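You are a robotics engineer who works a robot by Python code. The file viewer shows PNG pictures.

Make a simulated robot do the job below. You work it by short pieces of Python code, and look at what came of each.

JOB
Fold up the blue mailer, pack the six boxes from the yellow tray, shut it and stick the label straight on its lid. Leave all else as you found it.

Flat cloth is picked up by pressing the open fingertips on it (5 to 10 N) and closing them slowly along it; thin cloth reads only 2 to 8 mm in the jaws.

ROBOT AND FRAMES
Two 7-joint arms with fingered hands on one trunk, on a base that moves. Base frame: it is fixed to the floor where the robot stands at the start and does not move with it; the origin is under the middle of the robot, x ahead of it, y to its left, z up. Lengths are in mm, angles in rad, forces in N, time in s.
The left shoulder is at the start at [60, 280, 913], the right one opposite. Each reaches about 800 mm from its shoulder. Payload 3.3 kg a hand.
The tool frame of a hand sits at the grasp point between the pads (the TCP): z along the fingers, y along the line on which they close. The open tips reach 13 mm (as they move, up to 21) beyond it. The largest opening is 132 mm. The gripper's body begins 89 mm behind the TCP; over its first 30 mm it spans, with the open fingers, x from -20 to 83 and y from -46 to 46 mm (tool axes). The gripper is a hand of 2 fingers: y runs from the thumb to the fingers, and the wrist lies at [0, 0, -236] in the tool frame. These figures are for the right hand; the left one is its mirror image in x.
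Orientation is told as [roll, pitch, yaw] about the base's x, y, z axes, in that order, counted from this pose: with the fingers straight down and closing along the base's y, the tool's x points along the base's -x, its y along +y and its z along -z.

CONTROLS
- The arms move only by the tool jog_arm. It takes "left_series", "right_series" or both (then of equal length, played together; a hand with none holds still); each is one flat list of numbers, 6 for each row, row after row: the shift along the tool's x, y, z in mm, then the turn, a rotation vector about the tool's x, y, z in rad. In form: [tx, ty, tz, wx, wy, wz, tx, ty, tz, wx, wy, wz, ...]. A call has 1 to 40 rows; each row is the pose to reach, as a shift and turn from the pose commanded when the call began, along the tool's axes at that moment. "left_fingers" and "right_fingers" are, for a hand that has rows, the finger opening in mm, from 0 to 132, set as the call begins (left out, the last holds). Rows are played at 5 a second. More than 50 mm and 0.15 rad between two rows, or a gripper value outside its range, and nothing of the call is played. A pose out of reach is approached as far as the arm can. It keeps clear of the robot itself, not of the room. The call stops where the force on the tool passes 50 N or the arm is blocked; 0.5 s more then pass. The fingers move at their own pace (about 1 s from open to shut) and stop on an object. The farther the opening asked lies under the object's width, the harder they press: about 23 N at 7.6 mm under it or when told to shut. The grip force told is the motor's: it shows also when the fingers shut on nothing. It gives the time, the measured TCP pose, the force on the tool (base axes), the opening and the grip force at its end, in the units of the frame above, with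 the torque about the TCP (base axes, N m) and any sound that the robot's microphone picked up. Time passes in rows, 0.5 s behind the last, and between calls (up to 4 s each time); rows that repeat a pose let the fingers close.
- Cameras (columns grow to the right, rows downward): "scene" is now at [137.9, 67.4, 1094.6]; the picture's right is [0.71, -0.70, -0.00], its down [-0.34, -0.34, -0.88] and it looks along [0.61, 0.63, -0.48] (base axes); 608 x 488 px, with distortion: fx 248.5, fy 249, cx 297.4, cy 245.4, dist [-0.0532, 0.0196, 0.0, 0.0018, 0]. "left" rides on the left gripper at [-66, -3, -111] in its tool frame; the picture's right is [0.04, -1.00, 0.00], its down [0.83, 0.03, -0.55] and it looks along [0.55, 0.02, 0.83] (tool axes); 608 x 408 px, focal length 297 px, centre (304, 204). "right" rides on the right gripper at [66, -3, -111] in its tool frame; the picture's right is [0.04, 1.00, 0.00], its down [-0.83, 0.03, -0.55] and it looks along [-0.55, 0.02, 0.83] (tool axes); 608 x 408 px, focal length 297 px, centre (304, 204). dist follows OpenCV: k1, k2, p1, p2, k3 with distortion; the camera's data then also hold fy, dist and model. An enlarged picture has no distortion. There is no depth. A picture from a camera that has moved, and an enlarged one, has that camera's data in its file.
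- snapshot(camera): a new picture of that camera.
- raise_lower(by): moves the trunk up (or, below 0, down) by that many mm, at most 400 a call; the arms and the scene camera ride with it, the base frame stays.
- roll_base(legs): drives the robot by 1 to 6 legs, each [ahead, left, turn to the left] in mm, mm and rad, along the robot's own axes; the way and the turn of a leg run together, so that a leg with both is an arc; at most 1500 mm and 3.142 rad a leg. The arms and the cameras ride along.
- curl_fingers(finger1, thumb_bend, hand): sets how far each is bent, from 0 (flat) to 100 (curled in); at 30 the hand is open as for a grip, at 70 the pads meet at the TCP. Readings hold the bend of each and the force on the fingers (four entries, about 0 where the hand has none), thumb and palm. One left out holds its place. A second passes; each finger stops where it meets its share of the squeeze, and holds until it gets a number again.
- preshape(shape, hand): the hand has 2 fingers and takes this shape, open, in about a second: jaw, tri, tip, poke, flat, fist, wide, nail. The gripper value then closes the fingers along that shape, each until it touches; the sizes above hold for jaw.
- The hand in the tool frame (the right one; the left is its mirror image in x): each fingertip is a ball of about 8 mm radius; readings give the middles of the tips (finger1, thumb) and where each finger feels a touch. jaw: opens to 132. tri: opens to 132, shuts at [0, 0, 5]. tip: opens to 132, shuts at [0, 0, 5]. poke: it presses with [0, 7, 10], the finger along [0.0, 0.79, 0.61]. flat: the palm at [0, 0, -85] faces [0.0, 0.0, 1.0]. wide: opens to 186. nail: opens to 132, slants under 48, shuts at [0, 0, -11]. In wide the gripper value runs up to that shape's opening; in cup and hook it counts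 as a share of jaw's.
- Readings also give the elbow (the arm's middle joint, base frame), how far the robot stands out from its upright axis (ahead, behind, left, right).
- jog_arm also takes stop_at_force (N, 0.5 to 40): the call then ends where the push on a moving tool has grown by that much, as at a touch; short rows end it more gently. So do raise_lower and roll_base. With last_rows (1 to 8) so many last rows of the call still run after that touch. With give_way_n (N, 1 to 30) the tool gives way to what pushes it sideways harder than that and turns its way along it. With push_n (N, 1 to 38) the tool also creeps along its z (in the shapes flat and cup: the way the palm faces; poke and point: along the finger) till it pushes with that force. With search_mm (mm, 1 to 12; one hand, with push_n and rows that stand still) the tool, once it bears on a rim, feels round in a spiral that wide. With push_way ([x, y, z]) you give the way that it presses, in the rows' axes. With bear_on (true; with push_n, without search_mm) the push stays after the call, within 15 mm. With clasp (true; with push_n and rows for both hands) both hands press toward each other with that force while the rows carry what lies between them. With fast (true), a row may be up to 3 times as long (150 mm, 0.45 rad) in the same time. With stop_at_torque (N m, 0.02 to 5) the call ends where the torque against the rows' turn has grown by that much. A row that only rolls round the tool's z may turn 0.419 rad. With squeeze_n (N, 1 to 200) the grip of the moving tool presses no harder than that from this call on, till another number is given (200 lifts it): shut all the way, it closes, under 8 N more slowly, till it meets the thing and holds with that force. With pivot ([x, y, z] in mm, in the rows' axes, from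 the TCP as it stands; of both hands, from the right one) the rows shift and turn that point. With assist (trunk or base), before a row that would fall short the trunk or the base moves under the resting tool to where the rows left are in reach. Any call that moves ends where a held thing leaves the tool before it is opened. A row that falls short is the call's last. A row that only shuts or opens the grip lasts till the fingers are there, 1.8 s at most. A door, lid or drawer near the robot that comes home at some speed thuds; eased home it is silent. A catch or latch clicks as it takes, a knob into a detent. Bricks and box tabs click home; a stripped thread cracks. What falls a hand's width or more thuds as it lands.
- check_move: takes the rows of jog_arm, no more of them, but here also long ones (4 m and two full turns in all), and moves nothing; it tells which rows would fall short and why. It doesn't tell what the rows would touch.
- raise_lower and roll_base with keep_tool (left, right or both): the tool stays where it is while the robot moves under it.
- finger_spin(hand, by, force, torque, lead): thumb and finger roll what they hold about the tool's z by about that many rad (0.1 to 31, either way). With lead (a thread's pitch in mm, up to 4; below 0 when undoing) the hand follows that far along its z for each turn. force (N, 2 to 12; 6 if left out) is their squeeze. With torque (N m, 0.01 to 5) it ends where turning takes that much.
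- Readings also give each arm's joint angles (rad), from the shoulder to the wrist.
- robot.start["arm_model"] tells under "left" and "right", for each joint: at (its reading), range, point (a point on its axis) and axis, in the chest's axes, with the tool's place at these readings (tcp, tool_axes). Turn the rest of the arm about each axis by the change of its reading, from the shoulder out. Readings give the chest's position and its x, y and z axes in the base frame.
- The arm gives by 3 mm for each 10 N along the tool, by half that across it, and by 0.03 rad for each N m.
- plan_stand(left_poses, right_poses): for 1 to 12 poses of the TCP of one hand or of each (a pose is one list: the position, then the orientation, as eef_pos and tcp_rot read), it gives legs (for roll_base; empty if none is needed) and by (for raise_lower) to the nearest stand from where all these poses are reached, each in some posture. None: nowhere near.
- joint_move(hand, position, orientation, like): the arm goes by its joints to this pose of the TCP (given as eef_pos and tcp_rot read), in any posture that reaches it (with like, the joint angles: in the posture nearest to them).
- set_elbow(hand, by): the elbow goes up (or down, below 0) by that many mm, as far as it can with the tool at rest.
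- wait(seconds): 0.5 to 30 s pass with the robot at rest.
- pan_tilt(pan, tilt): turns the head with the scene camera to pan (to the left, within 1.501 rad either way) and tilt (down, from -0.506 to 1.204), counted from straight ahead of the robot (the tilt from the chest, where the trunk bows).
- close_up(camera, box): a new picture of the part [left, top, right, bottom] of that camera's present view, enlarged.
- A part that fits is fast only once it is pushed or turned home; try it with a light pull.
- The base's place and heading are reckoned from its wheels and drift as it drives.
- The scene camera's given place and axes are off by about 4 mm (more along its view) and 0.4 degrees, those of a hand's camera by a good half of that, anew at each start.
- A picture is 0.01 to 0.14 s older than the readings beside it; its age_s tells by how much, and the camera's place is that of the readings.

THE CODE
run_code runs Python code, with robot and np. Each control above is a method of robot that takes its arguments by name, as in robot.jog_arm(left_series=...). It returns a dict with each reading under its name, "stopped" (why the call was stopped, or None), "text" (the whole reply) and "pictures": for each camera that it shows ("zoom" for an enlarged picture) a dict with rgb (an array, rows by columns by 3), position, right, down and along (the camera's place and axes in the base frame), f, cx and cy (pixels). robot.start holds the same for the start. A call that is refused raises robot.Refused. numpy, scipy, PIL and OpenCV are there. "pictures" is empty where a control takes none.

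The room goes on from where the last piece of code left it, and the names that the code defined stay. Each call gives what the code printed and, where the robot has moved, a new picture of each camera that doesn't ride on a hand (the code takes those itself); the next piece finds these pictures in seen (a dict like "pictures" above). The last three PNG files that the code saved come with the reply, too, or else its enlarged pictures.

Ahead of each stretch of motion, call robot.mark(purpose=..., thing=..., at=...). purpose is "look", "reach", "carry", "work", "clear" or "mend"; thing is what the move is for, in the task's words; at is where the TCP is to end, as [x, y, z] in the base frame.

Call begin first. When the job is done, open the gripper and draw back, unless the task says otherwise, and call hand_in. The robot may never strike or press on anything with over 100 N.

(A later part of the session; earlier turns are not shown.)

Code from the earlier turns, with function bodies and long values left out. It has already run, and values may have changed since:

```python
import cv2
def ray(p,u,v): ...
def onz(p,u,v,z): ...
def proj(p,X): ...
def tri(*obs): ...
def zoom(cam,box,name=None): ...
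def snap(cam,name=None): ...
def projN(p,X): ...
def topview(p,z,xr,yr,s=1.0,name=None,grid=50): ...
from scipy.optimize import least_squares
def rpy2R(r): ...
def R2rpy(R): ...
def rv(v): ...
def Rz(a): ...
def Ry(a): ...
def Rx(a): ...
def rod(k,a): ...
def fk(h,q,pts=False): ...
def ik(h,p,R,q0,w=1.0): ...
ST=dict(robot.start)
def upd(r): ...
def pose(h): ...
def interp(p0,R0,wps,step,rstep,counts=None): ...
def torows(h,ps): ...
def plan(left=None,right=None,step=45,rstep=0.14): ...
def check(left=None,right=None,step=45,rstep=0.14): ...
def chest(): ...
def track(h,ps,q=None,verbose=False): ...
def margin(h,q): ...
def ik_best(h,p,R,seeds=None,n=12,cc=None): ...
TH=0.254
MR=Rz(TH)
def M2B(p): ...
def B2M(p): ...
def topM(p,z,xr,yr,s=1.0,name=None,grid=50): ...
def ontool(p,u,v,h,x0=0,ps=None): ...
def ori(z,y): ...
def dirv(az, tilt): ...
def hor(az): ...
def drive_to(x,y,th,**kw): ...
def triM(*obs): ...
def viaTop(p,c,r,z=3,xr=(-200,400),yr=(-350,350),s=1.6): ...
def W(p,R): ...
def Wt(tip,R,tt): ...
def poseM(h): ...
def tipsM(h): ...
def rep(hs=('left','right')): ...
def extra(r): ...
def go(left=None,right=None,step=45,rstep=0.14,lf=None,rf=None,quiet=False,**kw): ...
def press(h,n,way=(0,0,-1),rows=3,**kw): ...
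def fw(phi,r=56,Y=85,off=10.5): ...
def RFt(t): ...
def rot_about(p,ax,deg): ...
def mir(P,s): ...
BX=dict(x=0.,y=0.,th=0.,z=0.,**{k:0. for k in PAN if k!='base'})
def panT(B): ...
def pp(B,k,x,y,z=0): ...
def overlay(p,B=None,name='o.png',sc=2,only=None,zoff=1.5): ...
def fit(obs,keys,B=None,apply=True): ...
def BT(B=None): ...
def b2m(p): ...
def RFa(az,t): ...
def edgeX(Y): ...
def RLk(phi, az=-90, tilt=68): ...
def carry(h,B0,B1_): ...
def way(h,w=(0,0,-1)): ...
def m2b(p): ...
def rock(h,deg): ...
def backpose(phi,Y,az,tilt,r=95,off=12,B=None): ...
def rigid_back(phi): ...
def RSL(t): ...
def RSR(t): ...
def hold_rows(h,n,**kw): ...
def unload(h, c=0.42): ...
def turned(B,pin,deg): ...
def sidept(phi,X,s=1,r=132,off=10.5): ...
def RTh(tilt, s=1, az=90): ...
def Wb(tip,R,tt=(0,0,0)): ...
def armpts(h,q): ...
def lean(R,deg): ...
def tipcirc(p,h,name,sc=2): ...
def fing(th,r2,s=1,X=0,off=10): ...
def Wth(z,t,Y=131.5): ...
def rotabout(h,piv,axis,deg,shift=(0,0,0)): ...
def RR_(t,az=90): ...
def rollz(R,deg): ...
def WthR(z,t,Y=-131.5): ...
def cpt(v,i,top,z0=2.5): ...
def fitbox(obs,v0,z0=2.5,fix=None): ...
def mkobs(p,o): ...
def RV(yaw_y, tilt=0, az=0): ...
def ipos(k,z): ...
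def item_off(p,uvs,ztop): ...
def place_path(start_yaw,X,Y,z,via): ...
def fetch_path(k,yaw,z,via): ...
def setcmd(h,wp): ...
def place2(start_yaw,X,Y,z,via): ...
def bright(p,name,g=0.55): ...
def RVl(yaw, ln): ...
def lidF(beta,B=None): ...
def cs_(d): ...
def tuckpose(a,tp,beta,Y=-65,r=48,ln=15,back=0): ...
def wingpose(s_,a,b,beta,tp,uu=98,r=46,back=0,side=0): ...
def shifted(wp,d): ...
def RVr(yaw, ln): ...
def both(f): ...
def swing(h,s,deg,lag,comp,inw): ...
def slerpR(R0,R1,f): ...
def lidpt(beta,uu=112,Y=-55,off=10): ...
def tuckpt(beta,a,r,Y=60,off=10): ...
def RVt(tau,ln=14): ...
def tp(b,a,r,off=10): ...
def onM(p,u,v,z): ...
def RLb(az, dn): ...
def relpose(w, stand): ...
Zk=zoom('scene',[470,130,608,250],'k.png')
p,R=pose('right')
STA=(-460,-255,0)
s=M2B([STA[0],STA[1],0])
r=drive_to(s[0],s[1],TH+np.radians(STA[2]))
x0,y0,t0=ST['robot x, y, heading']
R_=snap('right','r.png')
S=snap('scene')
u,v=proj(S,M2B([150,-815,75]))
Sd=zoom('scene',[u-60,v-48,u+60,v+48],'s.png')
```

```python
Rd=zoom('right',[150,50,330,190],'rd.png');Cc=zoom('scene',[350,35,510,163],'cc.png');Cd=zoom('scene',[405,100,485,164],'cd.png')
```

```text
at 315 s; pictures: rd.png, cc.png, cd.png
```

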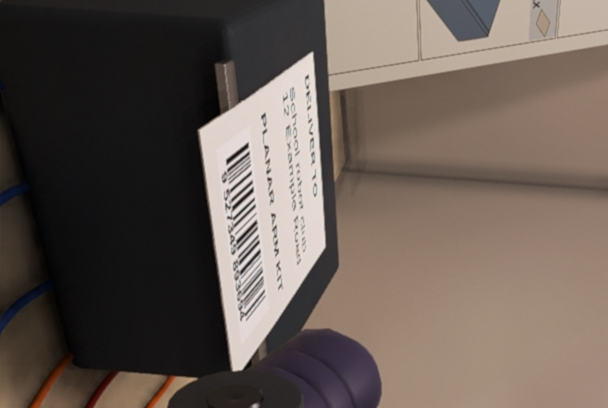

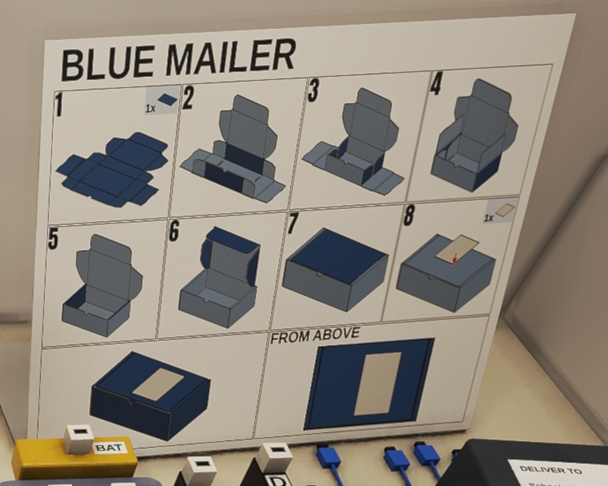

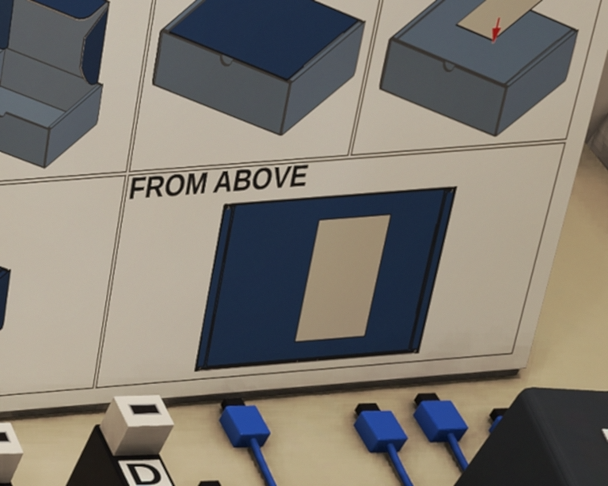

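```python
cs={'NL':((294,315.5),(200,129.5)),'NR':((441,324),(234,371)),'FR':((360,184),(325.5,247)),'FL':((225,177),(313.5,52))}
for k,(a,b) in cs.items(): print(k,triM((Sd,*a),(Rd,*b)),'scene z75',onM(Sd,*a,75),'hand z75',onM(Rd,*b,75))
# hand camera alone: level rectangle 76 x 114
def labc(v,L=114,Wd=76):
    Q=Rz(np.radians(v[3]));return [np.array(v[:3])+Q@np.array(c) for c in [(0,Wd/2,0),(0,-Wd/2,0),(L,-Wd/2,0),(L,Wd/2,0)]]
def f(v): return np.concatenate([proj(Rd,M2B(c))-np.array(cs[k][1]) for c,k in zip(labc(v),cs)])
s=least_squares(f,[97,-812,75,-6]);print(s.x.round(1),s.fun.round(1))
def f2(v): return np.concatenate([proj(Sd,M2B(c))-np.array(cs[k][0]) for c,k in zip(labc(v),cs)])
s2=least_squares(f2,[97,-812,75,-6]);print(s2.x.round(1),s2.fun.round(1))
print('bar',triM((Sd,252,275),(Rd,225,61)),onM(Rd,220,62,s.x[2]-2),onM(Sd,253,279,s2.x[2]-2))
Hc=cv2.getPerspectiveTransform(np.float32([(225,204),(456,187),(418,352),(196,370)]),np.float32([(78,121),(78,-121),(-78,-121),(-78,121)]))
print(cv2.perspectiveTransform(np.float32([[(319,220),(390,214.5),(365,336),(296,341.5)]]),Hc).round(1))
for uv in [(25,160),(57,195),(68,238),(90,260)]: print(onM(R_,*uv,8))
```

```text
NL (array([  98.3, -786.8,   74. ]), [2.5, 2.5]) scene z75 [  94.9 -781.8   75. ] hand z75 [ 100.9 -789.1   75. ]
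NR (array([  87.2, -857. ,   76.5]), [1.8, 1.8]) scene z75 [  87.8 -856.1   75. ] hand z75 [  93.1 -862.9   75. ]
FR (array([ 203.4, -873.6,   74.8]), [3.0, 3.0]) scene z75 [ 200.9 -868.4   75. ] hand z75 [ 210.  -879.4   75. ]
FL (array([ 211.4, -798.2,   74.8]), [3.0, 3.0]) scene z75 [ 208.  -793.3   75. ] hand z75 [ 219.4 -802.4   75. ]
[  98.8 -827.1   74.7   -6.3] [ 2.  -1.9  1.6  2.6 -2.1 -1.8 -2.8  1.2]
[  96.5 -825.    70.4   -5.7] [-0.5 -0.7  0.9 -0.2 -0.2  0.7 -0.2  0.3]
bar (array([ 131.5, -779.6,   71.7]), [1.7, 1.7]) [ 128.6 -780.    72.7] [ 130.2 -779.9   68.4]
[[[ 56.9  18.3]
  [ 57.  -56.6]
  [-57.8 -57.9]
  [-57.8  17.1]]]
[   2.2 -794.1    8. ]
[   6.8 -822.5    8. ]
[  -3.1 -851.1    8. ]
[   1.  -878.9    8. ]
at 315 s; pictures: none, as the robot has not moved
```

```python
LN=np.array([98.8,-827,74.7]);ld=dirv(-6.2,90)
Rg=RLb(-6.2,6);TP=np.array([0,-0.4,5])
Rw=[Wt(LN-62*ld+[0,6,34],Rg,TP),Wt(LN-36*ld+[0,0,8],Rg,TP),Wt(LN-20*ld+[0,0,1],Rg,TP)]
c=check(right=Rw+[Wt(LN+12*ld,Rg,TP),Wt(LN-20*ld+[0,0,25],Rg,TP),Wt(LN-90*ld+[0,20,90],Rg,TP)])
q=np.array(ST['right_joint angles'])
for p,R in plan(None,Rw)['right']:
    q,e=track('right',[(p,R)],q);print(q.round(2),round(e,1),b2m(armpts('right',q)[3]).round(0))
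if 'short' not in c['text']:
    robot.mark(purpose='reach',thing='label on the dispenser',at=Wt(LN+12*ld,Rg,TP)[0].tolist())
    r=go(right=Rw,rf=26,step=35);print(r['stands out'],B2M(r['right_elbow']))
    R_=snap('right','r.png');Rd=zoom('right',[214,70,394,250],'rd.png');Sd=zoom('scene',[470,135,590,231],'s.png')
```

```text
check 9 rows: every row is in reach
right fingertips at the last pose, as now bent (base frame): [[767.0, -311.0, 1011.0], [762.0, -312.0, 959.0]]
[ 0.59  1.43 -1.55  1.75  0.94 -0.3   1.32] 0.0 [-407. -817.  325.]
[ 0.61  1.32 -1.54  1.53  0.87 -0.23  1.42] 0.0 [-389. -808.  301.]
[ 0.63  1.19 -1.52  1.3   0.82 -0.16  1.49] 0.0 [-368. -794.  273.]
[ 0.65  1.13 -1.51  1.2   0.79 -0.13  1.51] 0.0 [-356. -785.  263.]
   | right joints allow a turn about the tool's z of: [6.283, -4.887]
t 316.3 stopped: None
right M [  74.4 -823.1   76.6] z [ 0.99 -0.1  -0.1 ] y [ 0.1  -0.01  0.99] F [-0.   0.2 -1.3] w 26.2 g 0.1 tips [array([  82.5, -823.5,   96.9]), array([  77.3, -822.6,   55.4])] ff [0.0, 0.0, 0.0, 0.1, 0.0, 0.0] q [ 0.62  1.13 -1.48  1.2   0.79 -0.11  1.5 ]
[563.0, 280.0, 342.0, 595.0] [-359.505 -779.79   263.7  ]
at 316 s; pictures: scene, r.png, rd.png, s.png
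```

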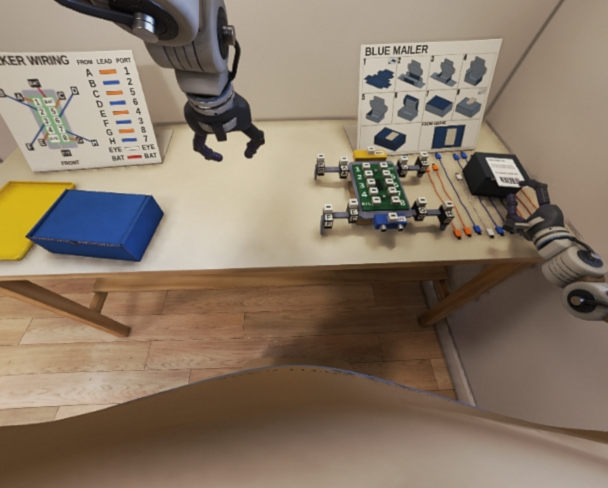

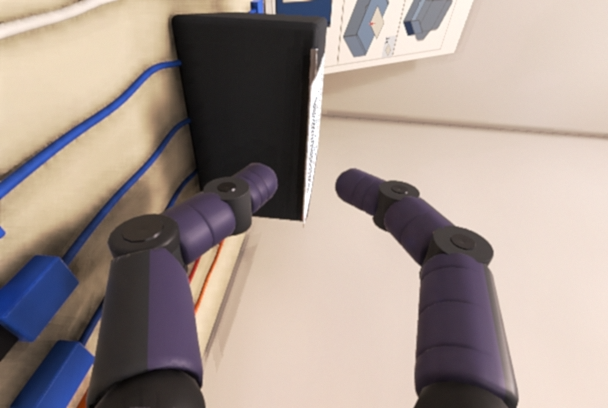

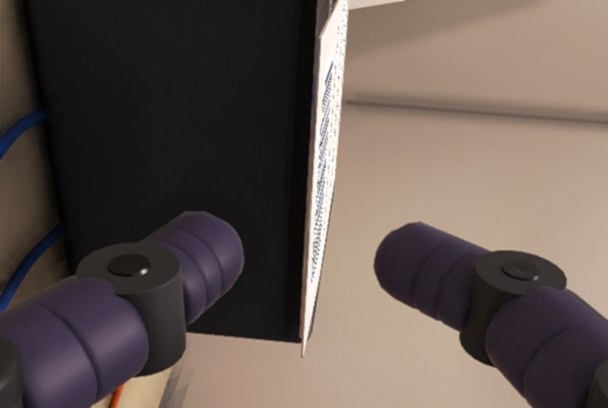

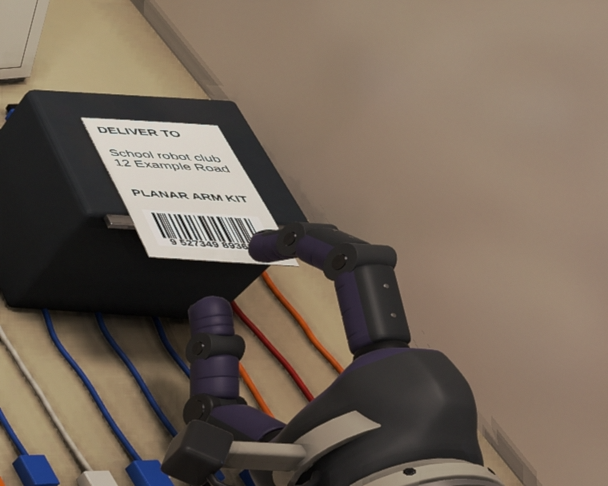

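```python
print(s.x)
for k,uv,c in (('NL',(321,39),0),('NR',(303,357),1)):
    print(k,proj(Rd,M2B(labc(s.x)[c])).round(1),uv)
print('NL',triM((Sd,150,258),(Rd,321,39)),'NR',triM((Sd,299,266),(Rd,303,357)))
def f3(v):
    C=labc(v);return np.r_[proj(Rd,M2B(C[0]))-[321,39],proj(Rd,M2B(C[1]))-[303,357],(v[3]+6)*20]
s3=least_squares(f3,s.x);print(s3.x.round(1),s3.fun.round(1))
# tips as seen by the scene camera against their readings
for t,uv in zip(tipsM('right'),[(263,247),(210,310)]): print(t,proj(Sd,M2B(t)).round(1),uv)
```

```text
[  98.787 -827.134   74.734   -6.346]
NL [313.8  34.5] (321, 39)
NR [298.1 349.1] (303, 357)
NL (array([  95.9, -785.6,   74.9]), [2.8, 2.8]) NR (array([  85.6, -856.4,   76.4]), [1.7, 1.7])
[  95.5 -826.8   76.4   -6. ] [-0.2 -0.   0.3  0.  -0. ]
[  82.5 -823.5   96.9] [274.2 241.7] (263, 247)
[  77.3 -822.6   55.4] [216.3 307.5] (210, 310)
at 316 s; pictures: none, as the robot has not moved
```

```python
LN=np.array([96,-826,76.1]);ld=dirv(-6.0,90)
wg=Wt(LN+11*ld,Rg,TP)
robot.mark(purpose='reach',thing='label on the dispenser',at=wg[0].tolist())
r=go(right=[Wt(LN+0*ld,Rg,TP),wg],step=20,rf=20)
print(tipsM('right'))
r=go(right=[wg],rf=0,squeeze_n=12);print(r.get('right_touch'),r['right_fingertips'])
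R_=snap('right','r.png');Rd=zoom('right',[214,70,394,250],'rd.png');Sd=zoom('scene',[470,135,590,231],'s.png')
```

```text
| right joints allow a turn about the tool's z of: [6.109, -5.061]
t 317.2 stopped: None
right M [ 101.2 -828.2   74.6] z [ 0.99 -0.11 -0.1 ] y [ 0.1  -0.02  0.99] F [-0.2  0.4 -0.4] w 21.6 g 0.0 tips [array([ 106.1, -828.5,   90. ]), array([ 103.6, -828.3,   58.2])] ff [0.0, 0.1, 0.0, 0.0, 0.1, 0.0] q [ 0.67  1.06 -1.44  1.07  0.71 -0.07  1.53]
[array([ 106.1, -828.5,   90. ]), array([ 103.6, -828.3,   58.2])]
   | right_touch: [[-0.4, 1.2, 3.9], [-0.6, 0.1, 5.0]]
   | right joints allow a turn about the tool's z of: [6.283, -4.887]
t 318.6 stopped: None
right M [ 102.4 -823.8   79.5] z [ 0.99 -0.1  -0.1 ] y [ 0.1  -0.01  0.99] F [ 1.8  2.1 -0.6] w 0.2 g 11.5 tips [array([ 108. , -824.4,   84.1]), array([ 106.5, -824.1,   73.2])] ff [10.3, 0.0, 0.1, 0.1, 9.0, 0.1] q [ 0.68  1.07 -1.45  1.09  0.7  -0.07  1.52]
[[-0.4, 1.2, 3.9], [-0.6, 0.1, 5.0]] [[-0.1, 5.2, 5.2], [0.1, -5.8, 4.8]]
at 319 s; pictures: scene, r.png, rd.png, s.png
```

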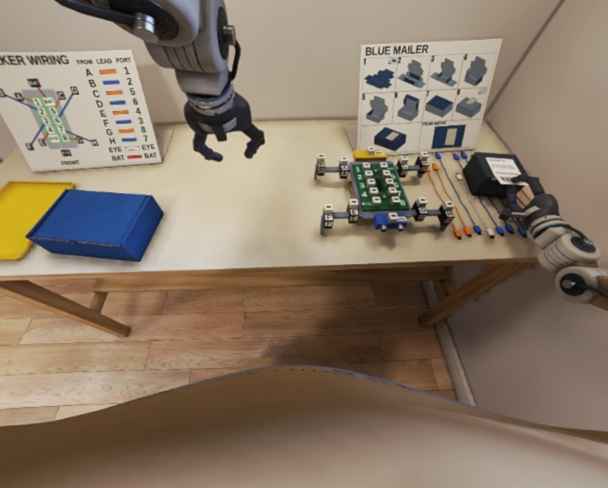

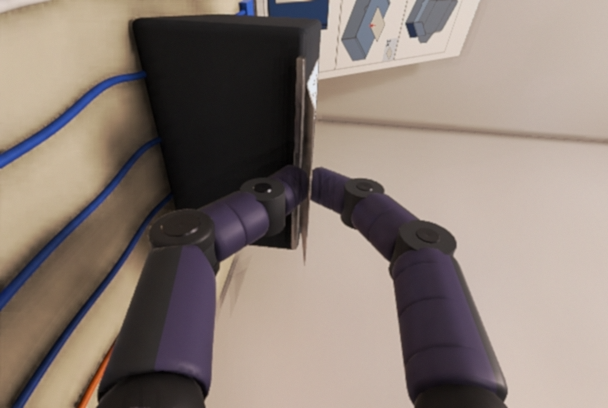

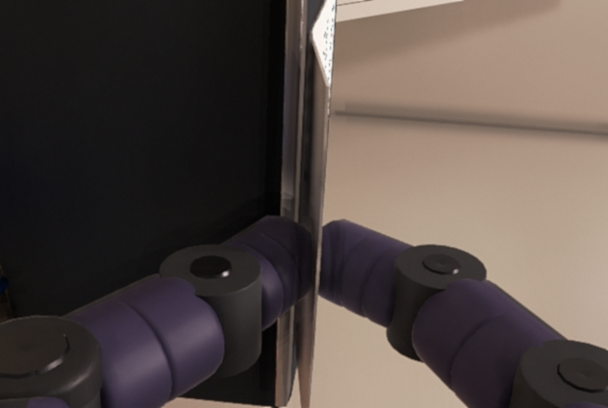

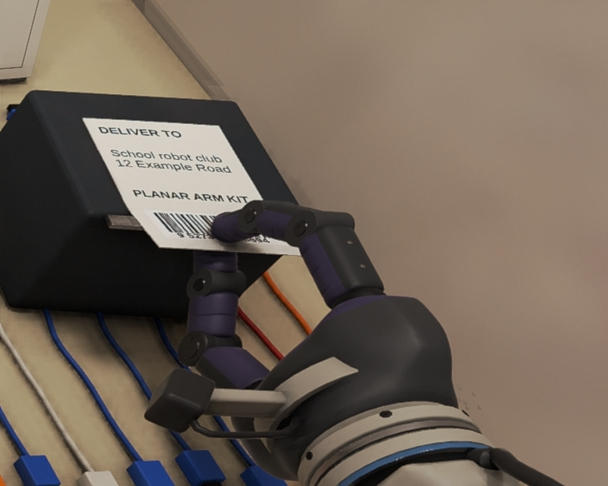

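```python
Sd0=Sd
p,R=poseM('right');t0_=p+R@TP
Rw=[Wt(t0_-8*ld+[0,0,9],RLb(-6.1,9),TP),Wt(t0_-22*ld+[0,0,24],RLb(-6.1,13),TP)]
robot.mark(purpose='carry',thing='label',at=M2B(b2m([-42,-20,113])).tolist())
r=go(right=Rw,step=5,stop_at_force=5);print(r.get('right_touch'))
R_=snap('right','r.png');Sd=zoom('scene',[470,125,590,221],'s.png')
```

```text
| right_touch: [[0.2, 1.4, 4.9], [-0.3, 0.9, 3.8]]
   | right joints allow a turn about the tool's z of: [6.283, -4.887]
   | stopped in row 5 (right hand): the force on the tool changed by as much as was asked; the commanded pose now lies on the row's line, as far along as the tool got
t 320.0 stopped: stopped in row 5 (right hand): the force on the tool changed by as much as was asked; the commanded pose now lies on the row's line, as far along as the tool got
right M [  94.2 -826.    88. ] z [ 0.98 -0.11 -0.16] y [ 0.16 -0.02  0.99] F [ 0.4  0.5 -0.2] w 0.2 g 12.2 tips [array([ 100.2, -826.8,   92.3]), array([  96.7, -826. ,   82.3])] ff [10.6, 0.1, 0.0, 0.2, 10.5, 0.1] q [ 0.71  1.17 -1.45  1.25  0.61 -0.13  1.5 ]
[[0.2, 1.4, 4.9], [-0.3, 0.9, 3.8]]
at 320 s; pictures: scene, r.png, s.png
```

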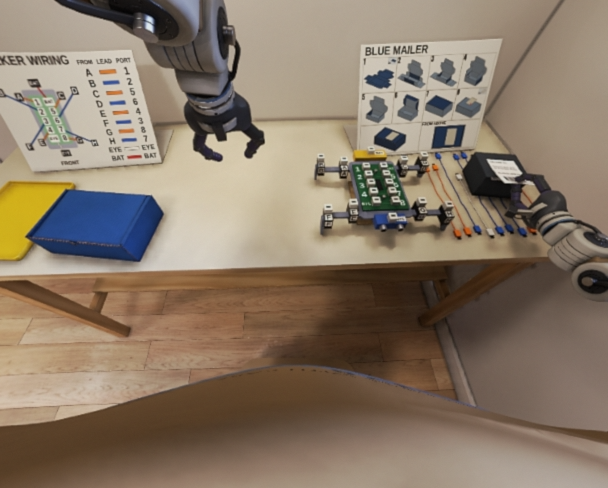

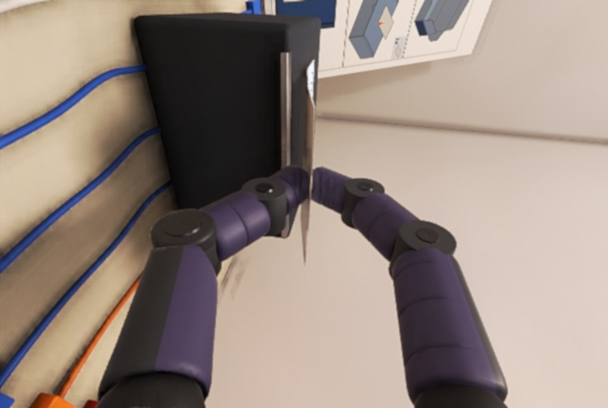

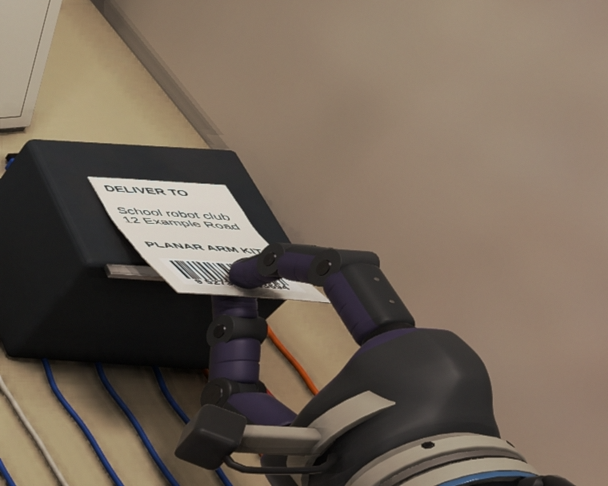

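```python
p,R=poseM('right');t0_=p+R@TP
Rw=[Wt(t0_-12*ld+[0,2,35],RLb(-5,10),TP),Wt(t0_-45*ld+[0,30,105],RLb(-2,10),TP)]
c=check(right=Rw)
q=np.array(ST['right_joint angles'])
for p,R in plan(None,Rw)['right']:
    q,e=track('right',[(p,R)],q);print(q.round(2),round(e,1),b2m(armpts('right',q)[3]).round(0))
r=go(right=Rw,step=25);print(r.get('right_touch'),r['stands out'])
R_=snap('right','r.png');S=snap('scene');u,v=proj(S,pose('right')[0]+MR@[40,0,0]);Sd=zoom('scene',[min(u-60,488),v-48,min(u+60,608),v+48],'s.png');L=snap('left','l.png')
```

```text
check 3 rows: every row is in reach
right fingertips at the last pose, as now bent (base frame): [[810.0, -293.0, 1018.0], [807.0, -294.0, 1008.0]]
[ 0.75  1.29 -1.44  1.42  0.55 -0.17  1.48] 0.0 [-370. -805.  307.]
[ 0.78  1.41 -1.43  1.62  0.52 -0.22  1.45] 0.0 [-392. -816.  334.]
[ 0.8   1.53 -1.4   1.79  0.47 -0.26  1.45] 0.0 [-413. -822.  359.]
   | right_touch: [[-0.1, 1.0, 4.9], [0.1, 1.1, 4.3]]
   | right joints allow a turn about the tool's z of: [1.396, -4.363]
t 321.8 stopped: None
right M [  50.2 -792.3  195.2] z [ 0.98 -0.04 -0.18] y [ 0.18 -0.01  0.98] F [ 0.1 -0.  -0.2] w 0.2 g 12.2 tips [array([  56.2, -792.7,  199.4]), array([  52.5, -792.2,  189.5])] ff [11.0, 0.1, 0.0, 0.0, 10.6, 0.0] q [ 0.79  1.54 -1.37  1.81  0.44 -0.26  1.46]
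[[-0.1, 1.0, 4.9], [0.1, 1.1, 4.3]] [538.0, 280.0, 341.0, 629.0]
at 322 s; pictures: scene, r.png, s.png, l.png
```

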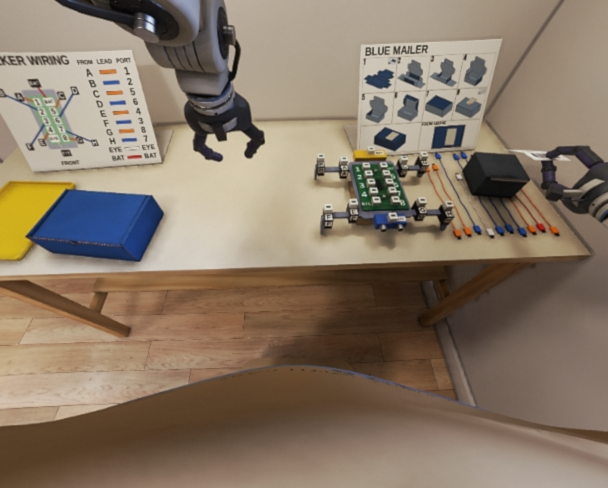

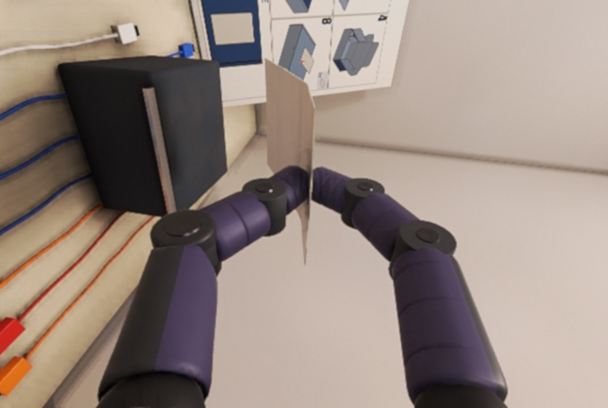

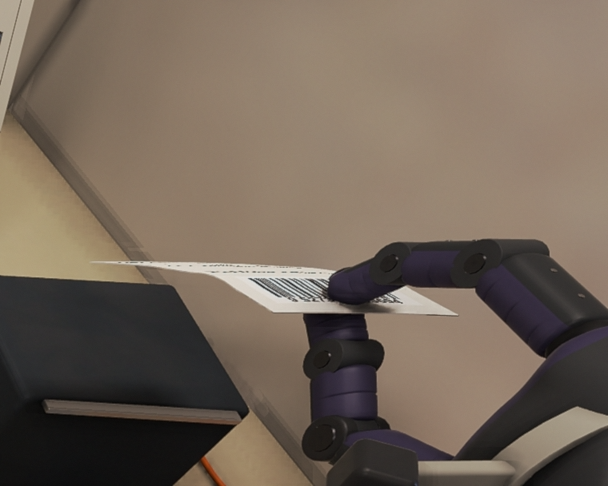

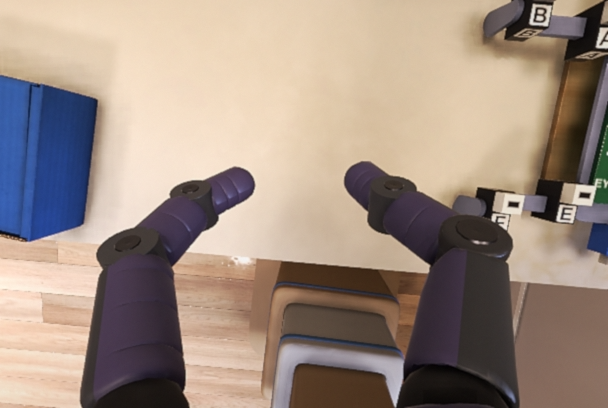

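```python
Rd=zoom('right',[214,45,374,275],'rd.png')
print(Rd['rgb'].shape)
Rd2=zoom('right',[240,50,330,120],'rd2.png')
```

```text
(408, 608, 3)
at 322 s; pictures: rd.png, rd2.png
```

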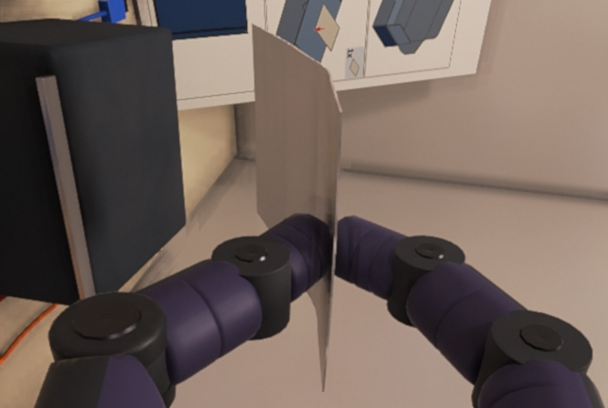

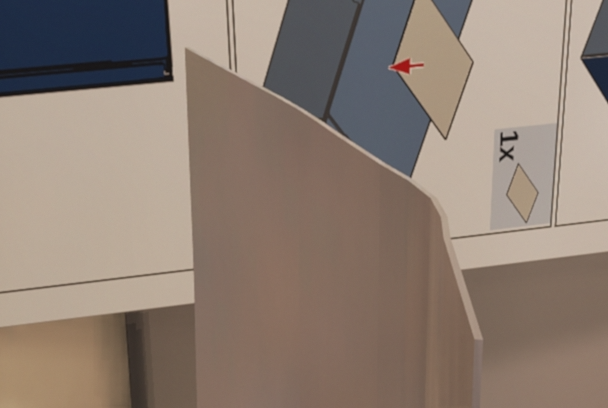

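```python
p,R=pose('right')
def ontoolx(pic,uv,x):
    o,d=ray(pic,*uv);t=(x-(o-p)@R[:,0])/(d@R[:,0]);return (R.T@(o+t*d-p)).round(1)
for xl in (34,35.5,37):
    pts=[ontoolx(Rd2,uv,xl) for uv in [(479,339),(446,225),(436,199),(411,179),(330,125),(268,90),(186,48)]]
    print(xl,[a[1:].tolist() for a in pts],np.sum(np.linalg.norm(np.diff(pts,axis=0),axis=1)).round(1),'R corners',ontoolx(Rd,(324,392),xl-75.5),ontoolx(Rd,(257,211),xl-75.5))
for a,b in [((92,262),(Rd2,186,48)),((273,311),(Rd2,479,339)),((458,315),(Rd,324,392))]:
    X,e=tri((Sd,*a),b);print((R.T@(X-p)).round(1),e)
```

```text
34 [[2.2, 6.1], [0.5, 39.7], [-0.2, 49.7], [-2.5, 57.9], [-11.0, 83.6], [-18.9, 104.0], [-31.5, 133.8]] 133.5 R corners [-41.5   1.7  -4.7] [-41.5 -28.9 109.7]
35.5 [[1.9, 0.7], [0.3, 32.8], [-0.4, 42.3], [-2.5, 50.1], [-10.6, 74.7], [-18.2, 94.1], [-30.2, 122.5]] 127.3 R corners [-40.    1.6  -6.2] [-40.  -28.6 106.6]
37 [[1.7, -4.7], [0.1, 25.8], [-0.5, 34.9], [-2.6, 42.3], [-10.3, 65.7], [-17.5, 84.2], [-28.9, 111.3]] 121.2 R corners [-38.5   1.5  -7.7] [-38.5 -28.2 103.5]
[ 38.9 -29.1 101.7] [1.4, 1.4]
[38.3  0.3 -5.2] [1.7, 1.7]
[-33.    1.  -10.6] [1.9, 1.9]
at 322 s; pictures: none, as the robot has not moved
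```

```python
BX.update(x=8,y=252,th=-5.4,lid=92.5,tuck=90);Rb,tb=BT()
YL=-19.5
def RLq(t,ln=0,yaw=0): return Rb@Rz(np.radians(yaw))@Rx(np.radians(-ln))@ori(dirv(0,t),[0,1,0])
def Rlay(th): return Rb@RLb(0,th)
res=[]
import itertools,time
t1=time.time()
for st in [(-520,330,-15),(-530,350,-20),(-520,380,-25),(-510,420,-30),(-530,310,-15),(-540,300,-10),(-500,400,-20),(-490,440,-30),(-500,360,-15)]:
    Lw=[relpose(w,st) for w in [Wb([42,YL,150],RLq(20),TP),Wb([42,YL,80],RLq(20),TP),Wb([-42,YL,80],RLq(20),TP)]]
    Rw=[relpose(w,st) for w in [Wb([-28,YL,185],Rlay(15),TP),Wb([-28,YL,130],Rlay(18),TP),Wb([-38,YL,104],Rlay(32),TP),Wb([-62,YL,120],Rlay(32),TP),Wb([-75,-150,150],Rb@RLb(25,35),TP)]]
    out=[]
    for h,w in (('left',Lw),('right',Rw)):
        P=plan(**{h:w})[h];idx=np.unique(np.linspace(0,len(P)-1,min(len(P),40)).round().astype(int))
        t=robot.check_move(**{h+'_series':torows(h,[P[i] for i in idx])})['text'].split('\n')[0]
        out.append('%s(%d): %s'%(h,len(idx),t[:170]))
    print(st,*out,sep='\n   ')
print(time.time()-t1)
```

```text
(-520, 330, -15)
   left(8): left hand would fall short: row 4, 5, 6 (row 4: the arm would meet the robot's body; short by 28.0 mm and 0.017 rad; another posture of the arm reaches the last pose; wit
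   right(22): right hand would fall short: row 13, 14, 21 (row 13: the arm would meet the robot's body; short by 30.0 mm and 0.017 rad; another posture of the arm reaches the last pose
(-530, 350, -20)
   left(7): left hand would fall short: row 3, 4, 5 (row 3: the arm would meet the robot's body; short by 13.0 mm and 0.017 rad; another posture of the arm reaches the last pose; wit
   right(23): right hand would fall short: row 22 (row 22: the arm would meet the robot's body; short by 30.0 mm and 0.105 rad; another posture of the arm reaches the last pose; with a
(-520, 380, -25)
   left(7): left hand would fall short: row 4, 5 (row 4: the arm would meet the robot's body; short by 8.0 mm and 0.0 rad; another posture of the arm reaches the last pose; with assi
   right(23): right hand would fall short: row 21 (row 21: the arm would meet the robot's body; short by 6.0 mm and 0.017 rad; another posture of the arm reaches the last pose; with as
(-510, 420, -30)
   left(7): left hand would fall short: row 3, 4, 5 (row 3: the arm would meet the robot's body; short by 4.0 mm and 0.0 rad; another posture of the arm reaches the last pose; with a
   right(23): every row is in reach
(-530, 310, -15)
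   left(7): left hand would fall short: row 3, 4, 5 (row 3: the arm would meet the robot's body; short by 9.0 mm and 0.0 rad; another posture of the arm reaches the last pose; with a
   right(23): right hand would fall short: row 13, 14, 15, 16, 17, 18, 19, 20, 22 (row 13: the arm would meet the robot's body; short by 7.0 mm and 0.0 rad; another posture of the arm 
(-540, 300, -10)
   left(8): left hand would fall short: row 3, 4, 5, 6, 7 (row 3: the arm would meet the robot's body; short by 5.0 mm and 0.0 rad; the last pose is in reach with the trunk moved by 
   right(22): right hand would fall short: row 12, 13, 14, 15, 16, 17, 18, 19, 22 (row 12: the arm would meet the robot's body; short by 11.0 mm and 0.0 rad; another posture of the arm
(-500, 400, -20)
   left(8): left hand would fall short: row 3, 4, 5, 6, 7, 8 (row 3: the arm would meet the robot's body; short by 15.0 mm and 0.017 rad; no clear posture reaches the last pose from 
   right(22): right hand would fall short: row 20 (row 20: the arm would meet the robot's body; short by 7.0 mm and 0.017 rad; another posture of the arm reaches the last pose; with as
(-490, 440, -30)
   left(7): left hand would fall short: row 3, 4, 5, 6 (row 3: the arm would meet the robot's body; short by 20.0 mm and 0.052 rad; another posture of the arm reaches the last pose; 
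   right(23): every row is in reach
(-500, 360, -15)
   left(8): left hand would fall short: row 3, 4, 5, 6, 7, 8 (row 3: the arm would meet the robot's body; short by 12.0 mm and 0.0 rad; no clear posture reaches the last pose from he
   right(22): right hand would fall short: row 13, 16, 17, 18, 19, 21, 22 (row 13: the arm would meet the robot's body; short by 21.0 mm and 0.0 rad; another posture of the arm reaches
20.73386001586914
at 322 s; pictures: scene
```

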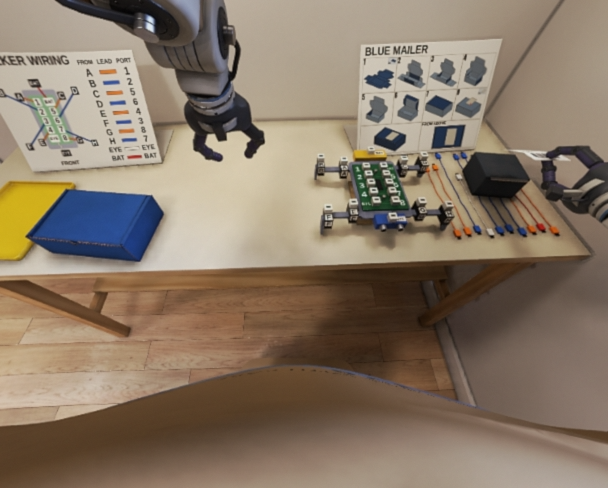

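```python
def trystand(st,lt=20):
    Lw=[relpose(w,st) for w in [Wb([42,YL,150],RLq(lt),TP),Wb([42,YL,80],RLq(lt),TP),Wb([-42,YL,80],RLq(lt),TP)]]
    Rw=[relpose(w,st) for w in [Wb([-28,YL,185],Rlay(15),TP),Wb([-28,YL,130],Rlay(18),TP),Wb([-38,YL,104],Rlay(32),TP),Wb([-62,YL,120],Rlay(32),TP),Wb([-70,-150,150],Rb@RLb(0,35),TP)]]
    out=[]
    for h,w in (('left',Lw),('right',Rw)):
        P=plan(**{h:w})[h];idx=np.unique(np.linspace(0,len(P)-1,min(len(P),40)).round().astype(int))
        t=robot.check_move(**{h+'_series':torows(h,[P[i] for i in idx])})['text'].split('\n')[0]
        out.append('%s(%d): %s'%(h,len(idx),t[:150]))
    print(st,*out,sep='\n   ')
for st in [(-535,385,-30),(-525,400,-33),(-515,420,-36),(-545,355,-25),(-540,400,-36),(-500,450,-40),(-550,370,-30)]: trystand(st)
```

```text
(-535, 385, -30)
   left(7): every row is in reach
   right(23): every row is in reach
(-525, 400, -33)
   left(7): every row is in reach
   right(23): every row is in reach
(-515, 420, -36)
   left(7): every row is in reach
   right(24): every row is in reach
(-545, 355, -25)
   left(7): every row is in reach
   right(23): every row is in reach
(-540, 400, -36)
   left(8): every row is in reach
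   right(24): every row is in reach
(-500, 450, -40)
   left(8): every row is in reach
   right(24): every row is in reach
(-550, 370, -30)
   left(8): every row is in reach
   right(24): every row is in reach
at 322 s; pictures: scene
```

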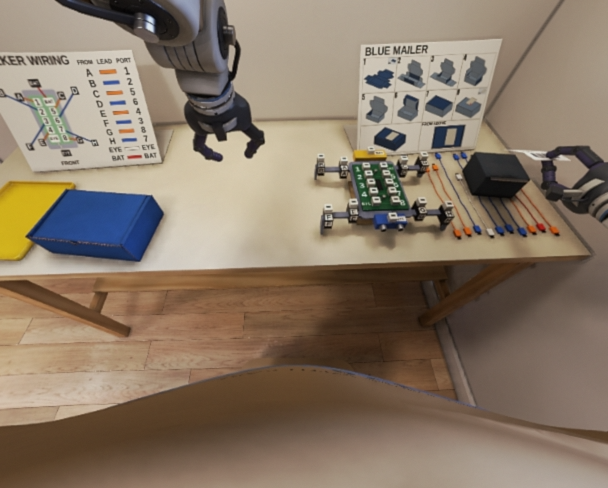

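```python
STB=(-535,385,-30)
s=M2B([STB[0],STB[1],0])
robot.mark(purpose='carry',thing='label',at=M2B(b2m([-42,-20,104])).tolist())
r=drive_to(s[0],s[1],TH+np.radians(STB[2]));extra(r);rep()
x0,y0,t0=ST['robot x, y, heading'];print('base M',B2M([x0,y0,820]),np.degrees(t0-TH),r['stands out'],B2M(r['right_elbow']))
R_=snap('right','r.png');L=snap('left','l.png');S=snap('scene')
u,v=proj(S,M2B(b2m([0,0,50])));print(u,v)
Sd=zoom('scene',[u-80,v-64,u+80,v+64],'s.png')
```

```text
| right_touch: [[0.3, 1.5, 4.9], [-0.3, 0.5, 4.8]]
t 325.5 stopped: None
left M [-59.7 248.2 229.3] z [ 0.39 -0.14 -0.91] y [0.35 0.94 0.  ] F [-0.1  0.5 -0.4] w 40.0 g 0.1 tips [array([-47.9, 273.9, 224.9]), array([-67.8, 220.6, 224.6])] ff [0.0, 0.0, 0.1, 0.0, 0.0, 0.0] q [ 2.39 -0.   -2.25  1.68 -0.94  0.31 -1.35]
right M [-357.3 -341.2  193.1] z [ 0.84 -0.52 -0.18] y [ 0.15 -0.09  0.98] F [-0.5 -0.3 -0.2] w 0.2 g 12.4 tips [array([-352.2, -344.4,  197.3]), array([-355.3, -342.2,  187.4])] ff [10.8, 0.0, 0.1, 0.1, 10.6, 0.1] q [ 0.79  1.54 -1.37  1.8   0.44 -0.26  1.46]
base M [-533.974  386.367    0.   ] -30.194875803394385 [539.0, 309.0, 341.0, 629.0] [-777.093 -134.247  363.6  ]
237.01863883418153 199.03776708015823
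at 326 s; pictures: scene, r.png, l.png, s.png
```

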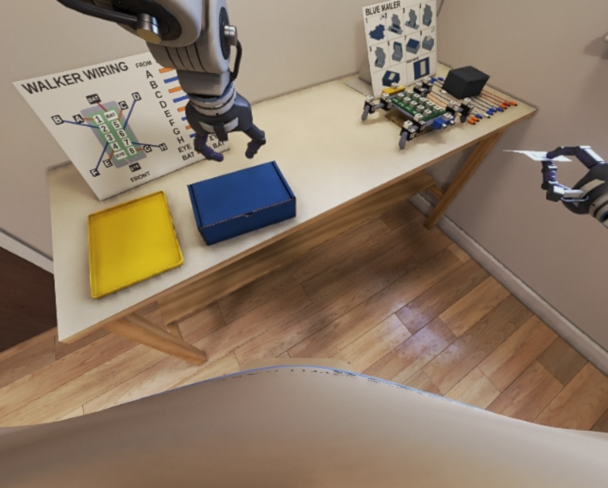

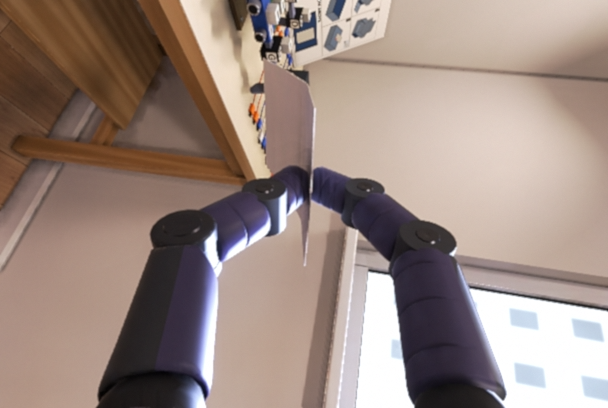

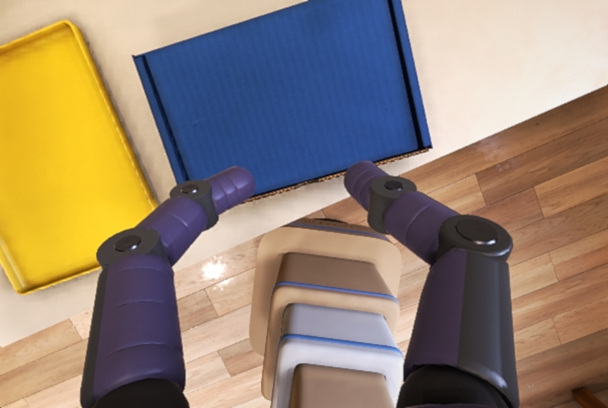

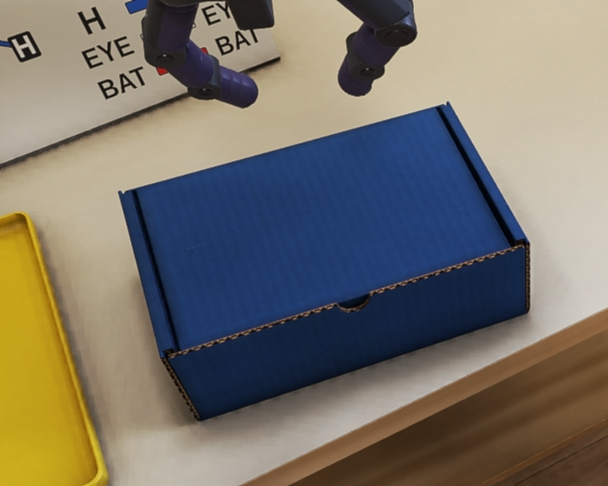

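```python
Lz=zoom('left',[110,0,450,228],'lz.png')
for n,uv in dict(BL=(119,192),BR=(450,101),FR=(528,243),FL=(161,358)).items(): print(n,m2b(onM(Sd,*uv,74)).round(1))
for n,uv in dict(FLb=(197,421),FRb=(529,313)).items(): print(n,m2b(onM(Sd,*uv,0)).round(1))
for n,uv in dict(BL=(132,56),FR=(431,148)).items(): print('L',n,m2b(onM(L,*uv,74)).round(1))
print(triM((Sd,119,192),(L,132,56)),triM((Sd,528,243),(L,431,148)))
overlay(Sd,BX,'o1.png',only=['lid','front','topL','topR','outL']);overlay(Lz,BX,'o2.png',only=['lid','front','topL','topR'])
```

```text
BL [ 81.1 106.6  74. ]
BR [  73.6 -137.    74. ]
FR [ -81.3 -130.4   74. ]
FL [-73.4 111.6  74. ]
FLb [-71.4 112.2   0. ]
FRb [ -80.8 -130.8    0. ]
L BL [ 79.2 110.5  74. ]
L FR [ -80.4 -126.8   74. ]
(array([ 93.9, 351.3,  79.1]), [1.3, 1.3]) (array([-84.4, 131. ,  72.6]), [1.7, 1.7])
at 326 s; pictures: lz.png, o1.png, o2.png
```

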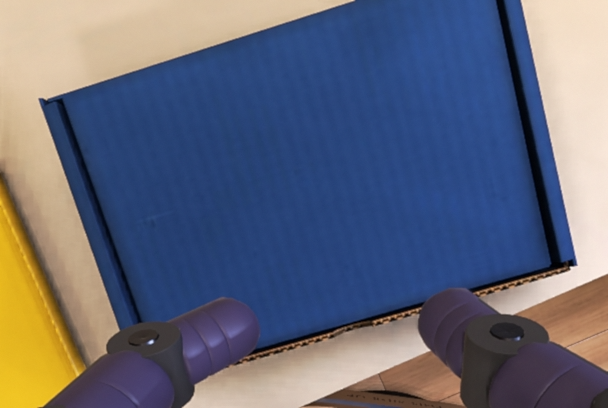

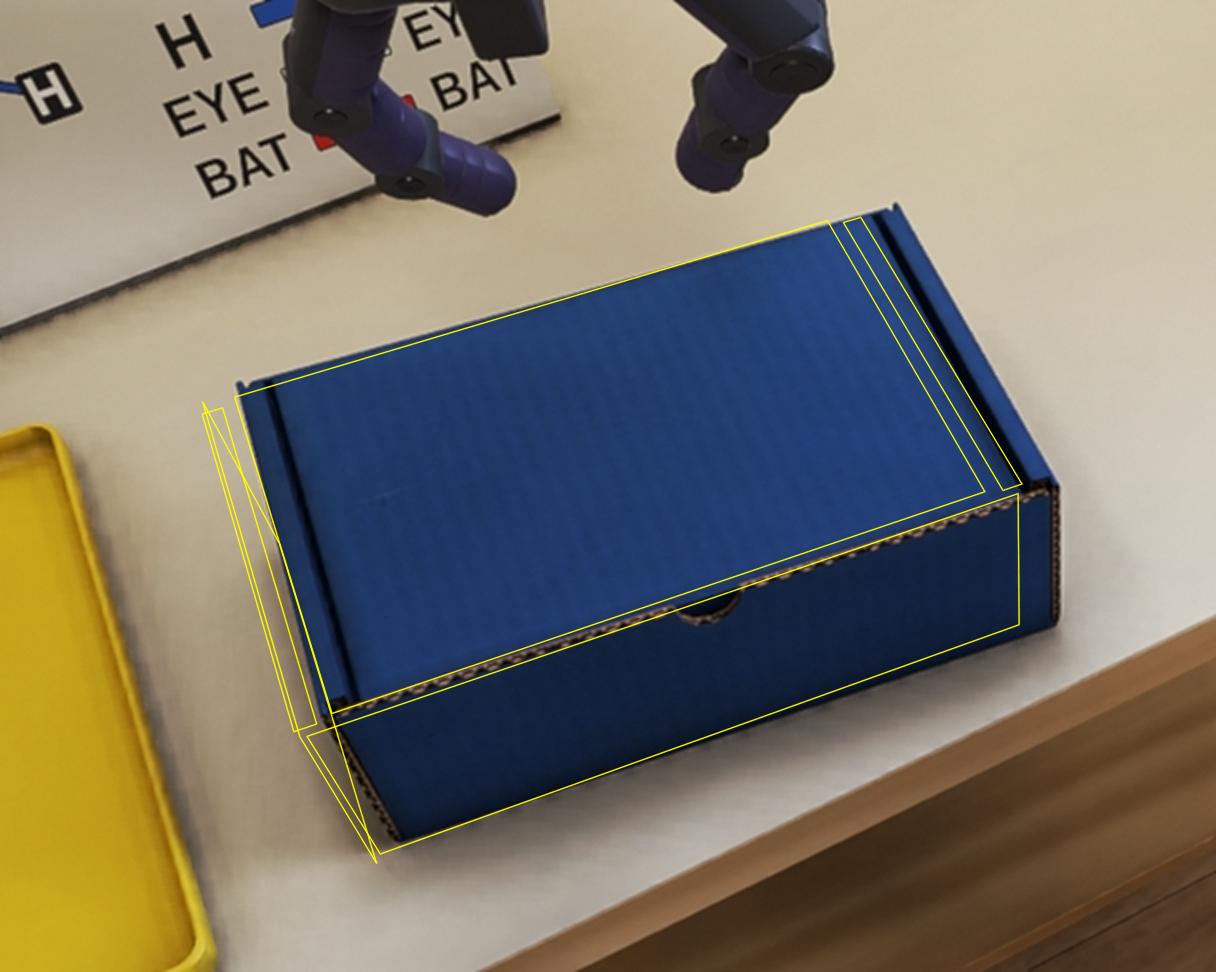

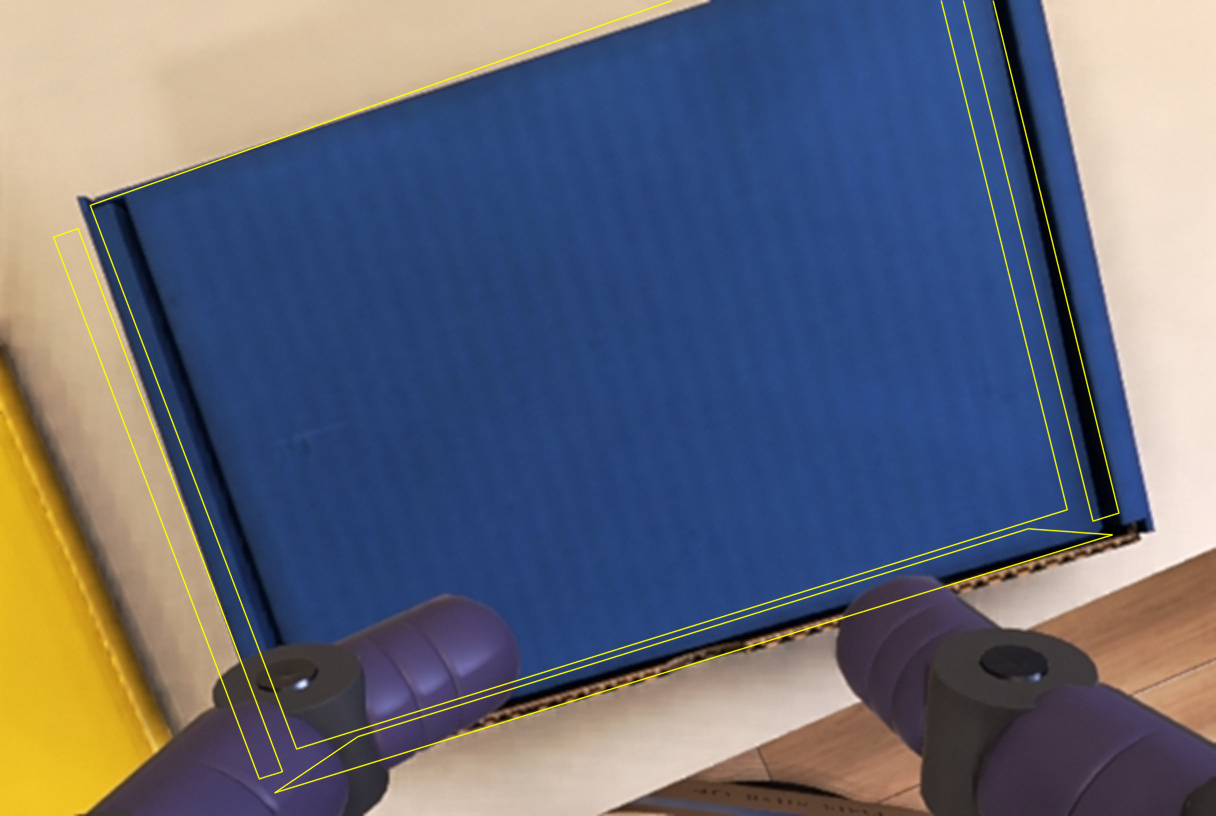

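```python
BX.update(x=5.2,y=240.7,th=-7.3);Rb,tb=BT()
overlay(Sd,BX,'o1.png',only=['lid','front','topL','topR','outL'])
pr,Rr=poseM('right');pl,Rl=poseM('left')
hov=Wb([-30,YL,150],Rlay(16),TP)
Rw=[Wt(b2m([-110,-260,195]),slerpR(Rr,Rlay(12),0.6),TP),Wb([-45,-75,175],Rlay(14),TP),hov]
Lh=Wb([50,YL,160],RLq(20),TP)
Lw=[Wb([10,YL+10,215],slerpR(Rl,RLq(20),0.6),TP),Wb([48,YL,180],RLq(20),TP),Lh]
c=check(left=Lw+[Wb([44,YL,80],RLq(20),TP)],right=Rw+[Wb([-38,YL,104],Rlay(32),TP)])
if 'short' not in c['text']:
    robot.mark(purpose='carry',thing='label',at=Wb([-38,YL,104],Rlay(32),TP)[0].tolist())
    r=go(left=Lw,right=Rw,lf=26,step=42)
    R_=snap('right','r.png');L=snap('left','l.png');Sd=zoom('scene',[u-80,v-74,u+80,v+54],'s.png')
```

```text
check 18 rows: every row is in reach
left fingertips at the last pose, as now bent (base frame): [[543.0, 708.0, 901.0], [550.0, 651.0, 901.0]]
right fingertips at the last pose, as now bent (base frame): [[469.0, 670.0, 930.0], [462.0, 669.0, 921.0]]
   | right_touch: [[-0.3, 1.0, 5.3], [-0.1, 1.4, 4.6]]
   | left joints allow a turn about the tool's z of: [1.396, -0.524]
   | right joints allow a turn about the tool's z of: [0.349, -3.665]
t 330.0 stopped: None
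left M [ 53.7 217.  164.7] z [ 0.34 -0.04 -0.94] y [0.13 0.99 0.  ] F [-0.3 -0.7  0.9] w 25.8 g 0.0 tips [array([ 58.7, 237.6, 159.3]), array([ 51.9, 195.9, 160.8])] ff [0.1, 0.0, 0.1, 0.1, 0.1, 0.1] q [ 1.92 -0.24 -2.43  0.67 -1.09  0.57 -1.73]
right M [-29.  228.1 152.6] z [ 0.95 -0.12 -0.28] y [ 0.28 -0.04  0.96] F [ 0.3 -0.2  0.2] w 0.2 g 12.2 tips [array([-22.7, 227.2, 156.1]), array([-27.3, 228.1, 146.7])] ff [10.7, 0.1, 0.0, 0.0, 10.4, 0.0] q [ 0.84 -0.12 -1.49  1.45  0.74 -0.97  0.55]
at 330 s; pictures: scene, r.png, l.png, s.png
```

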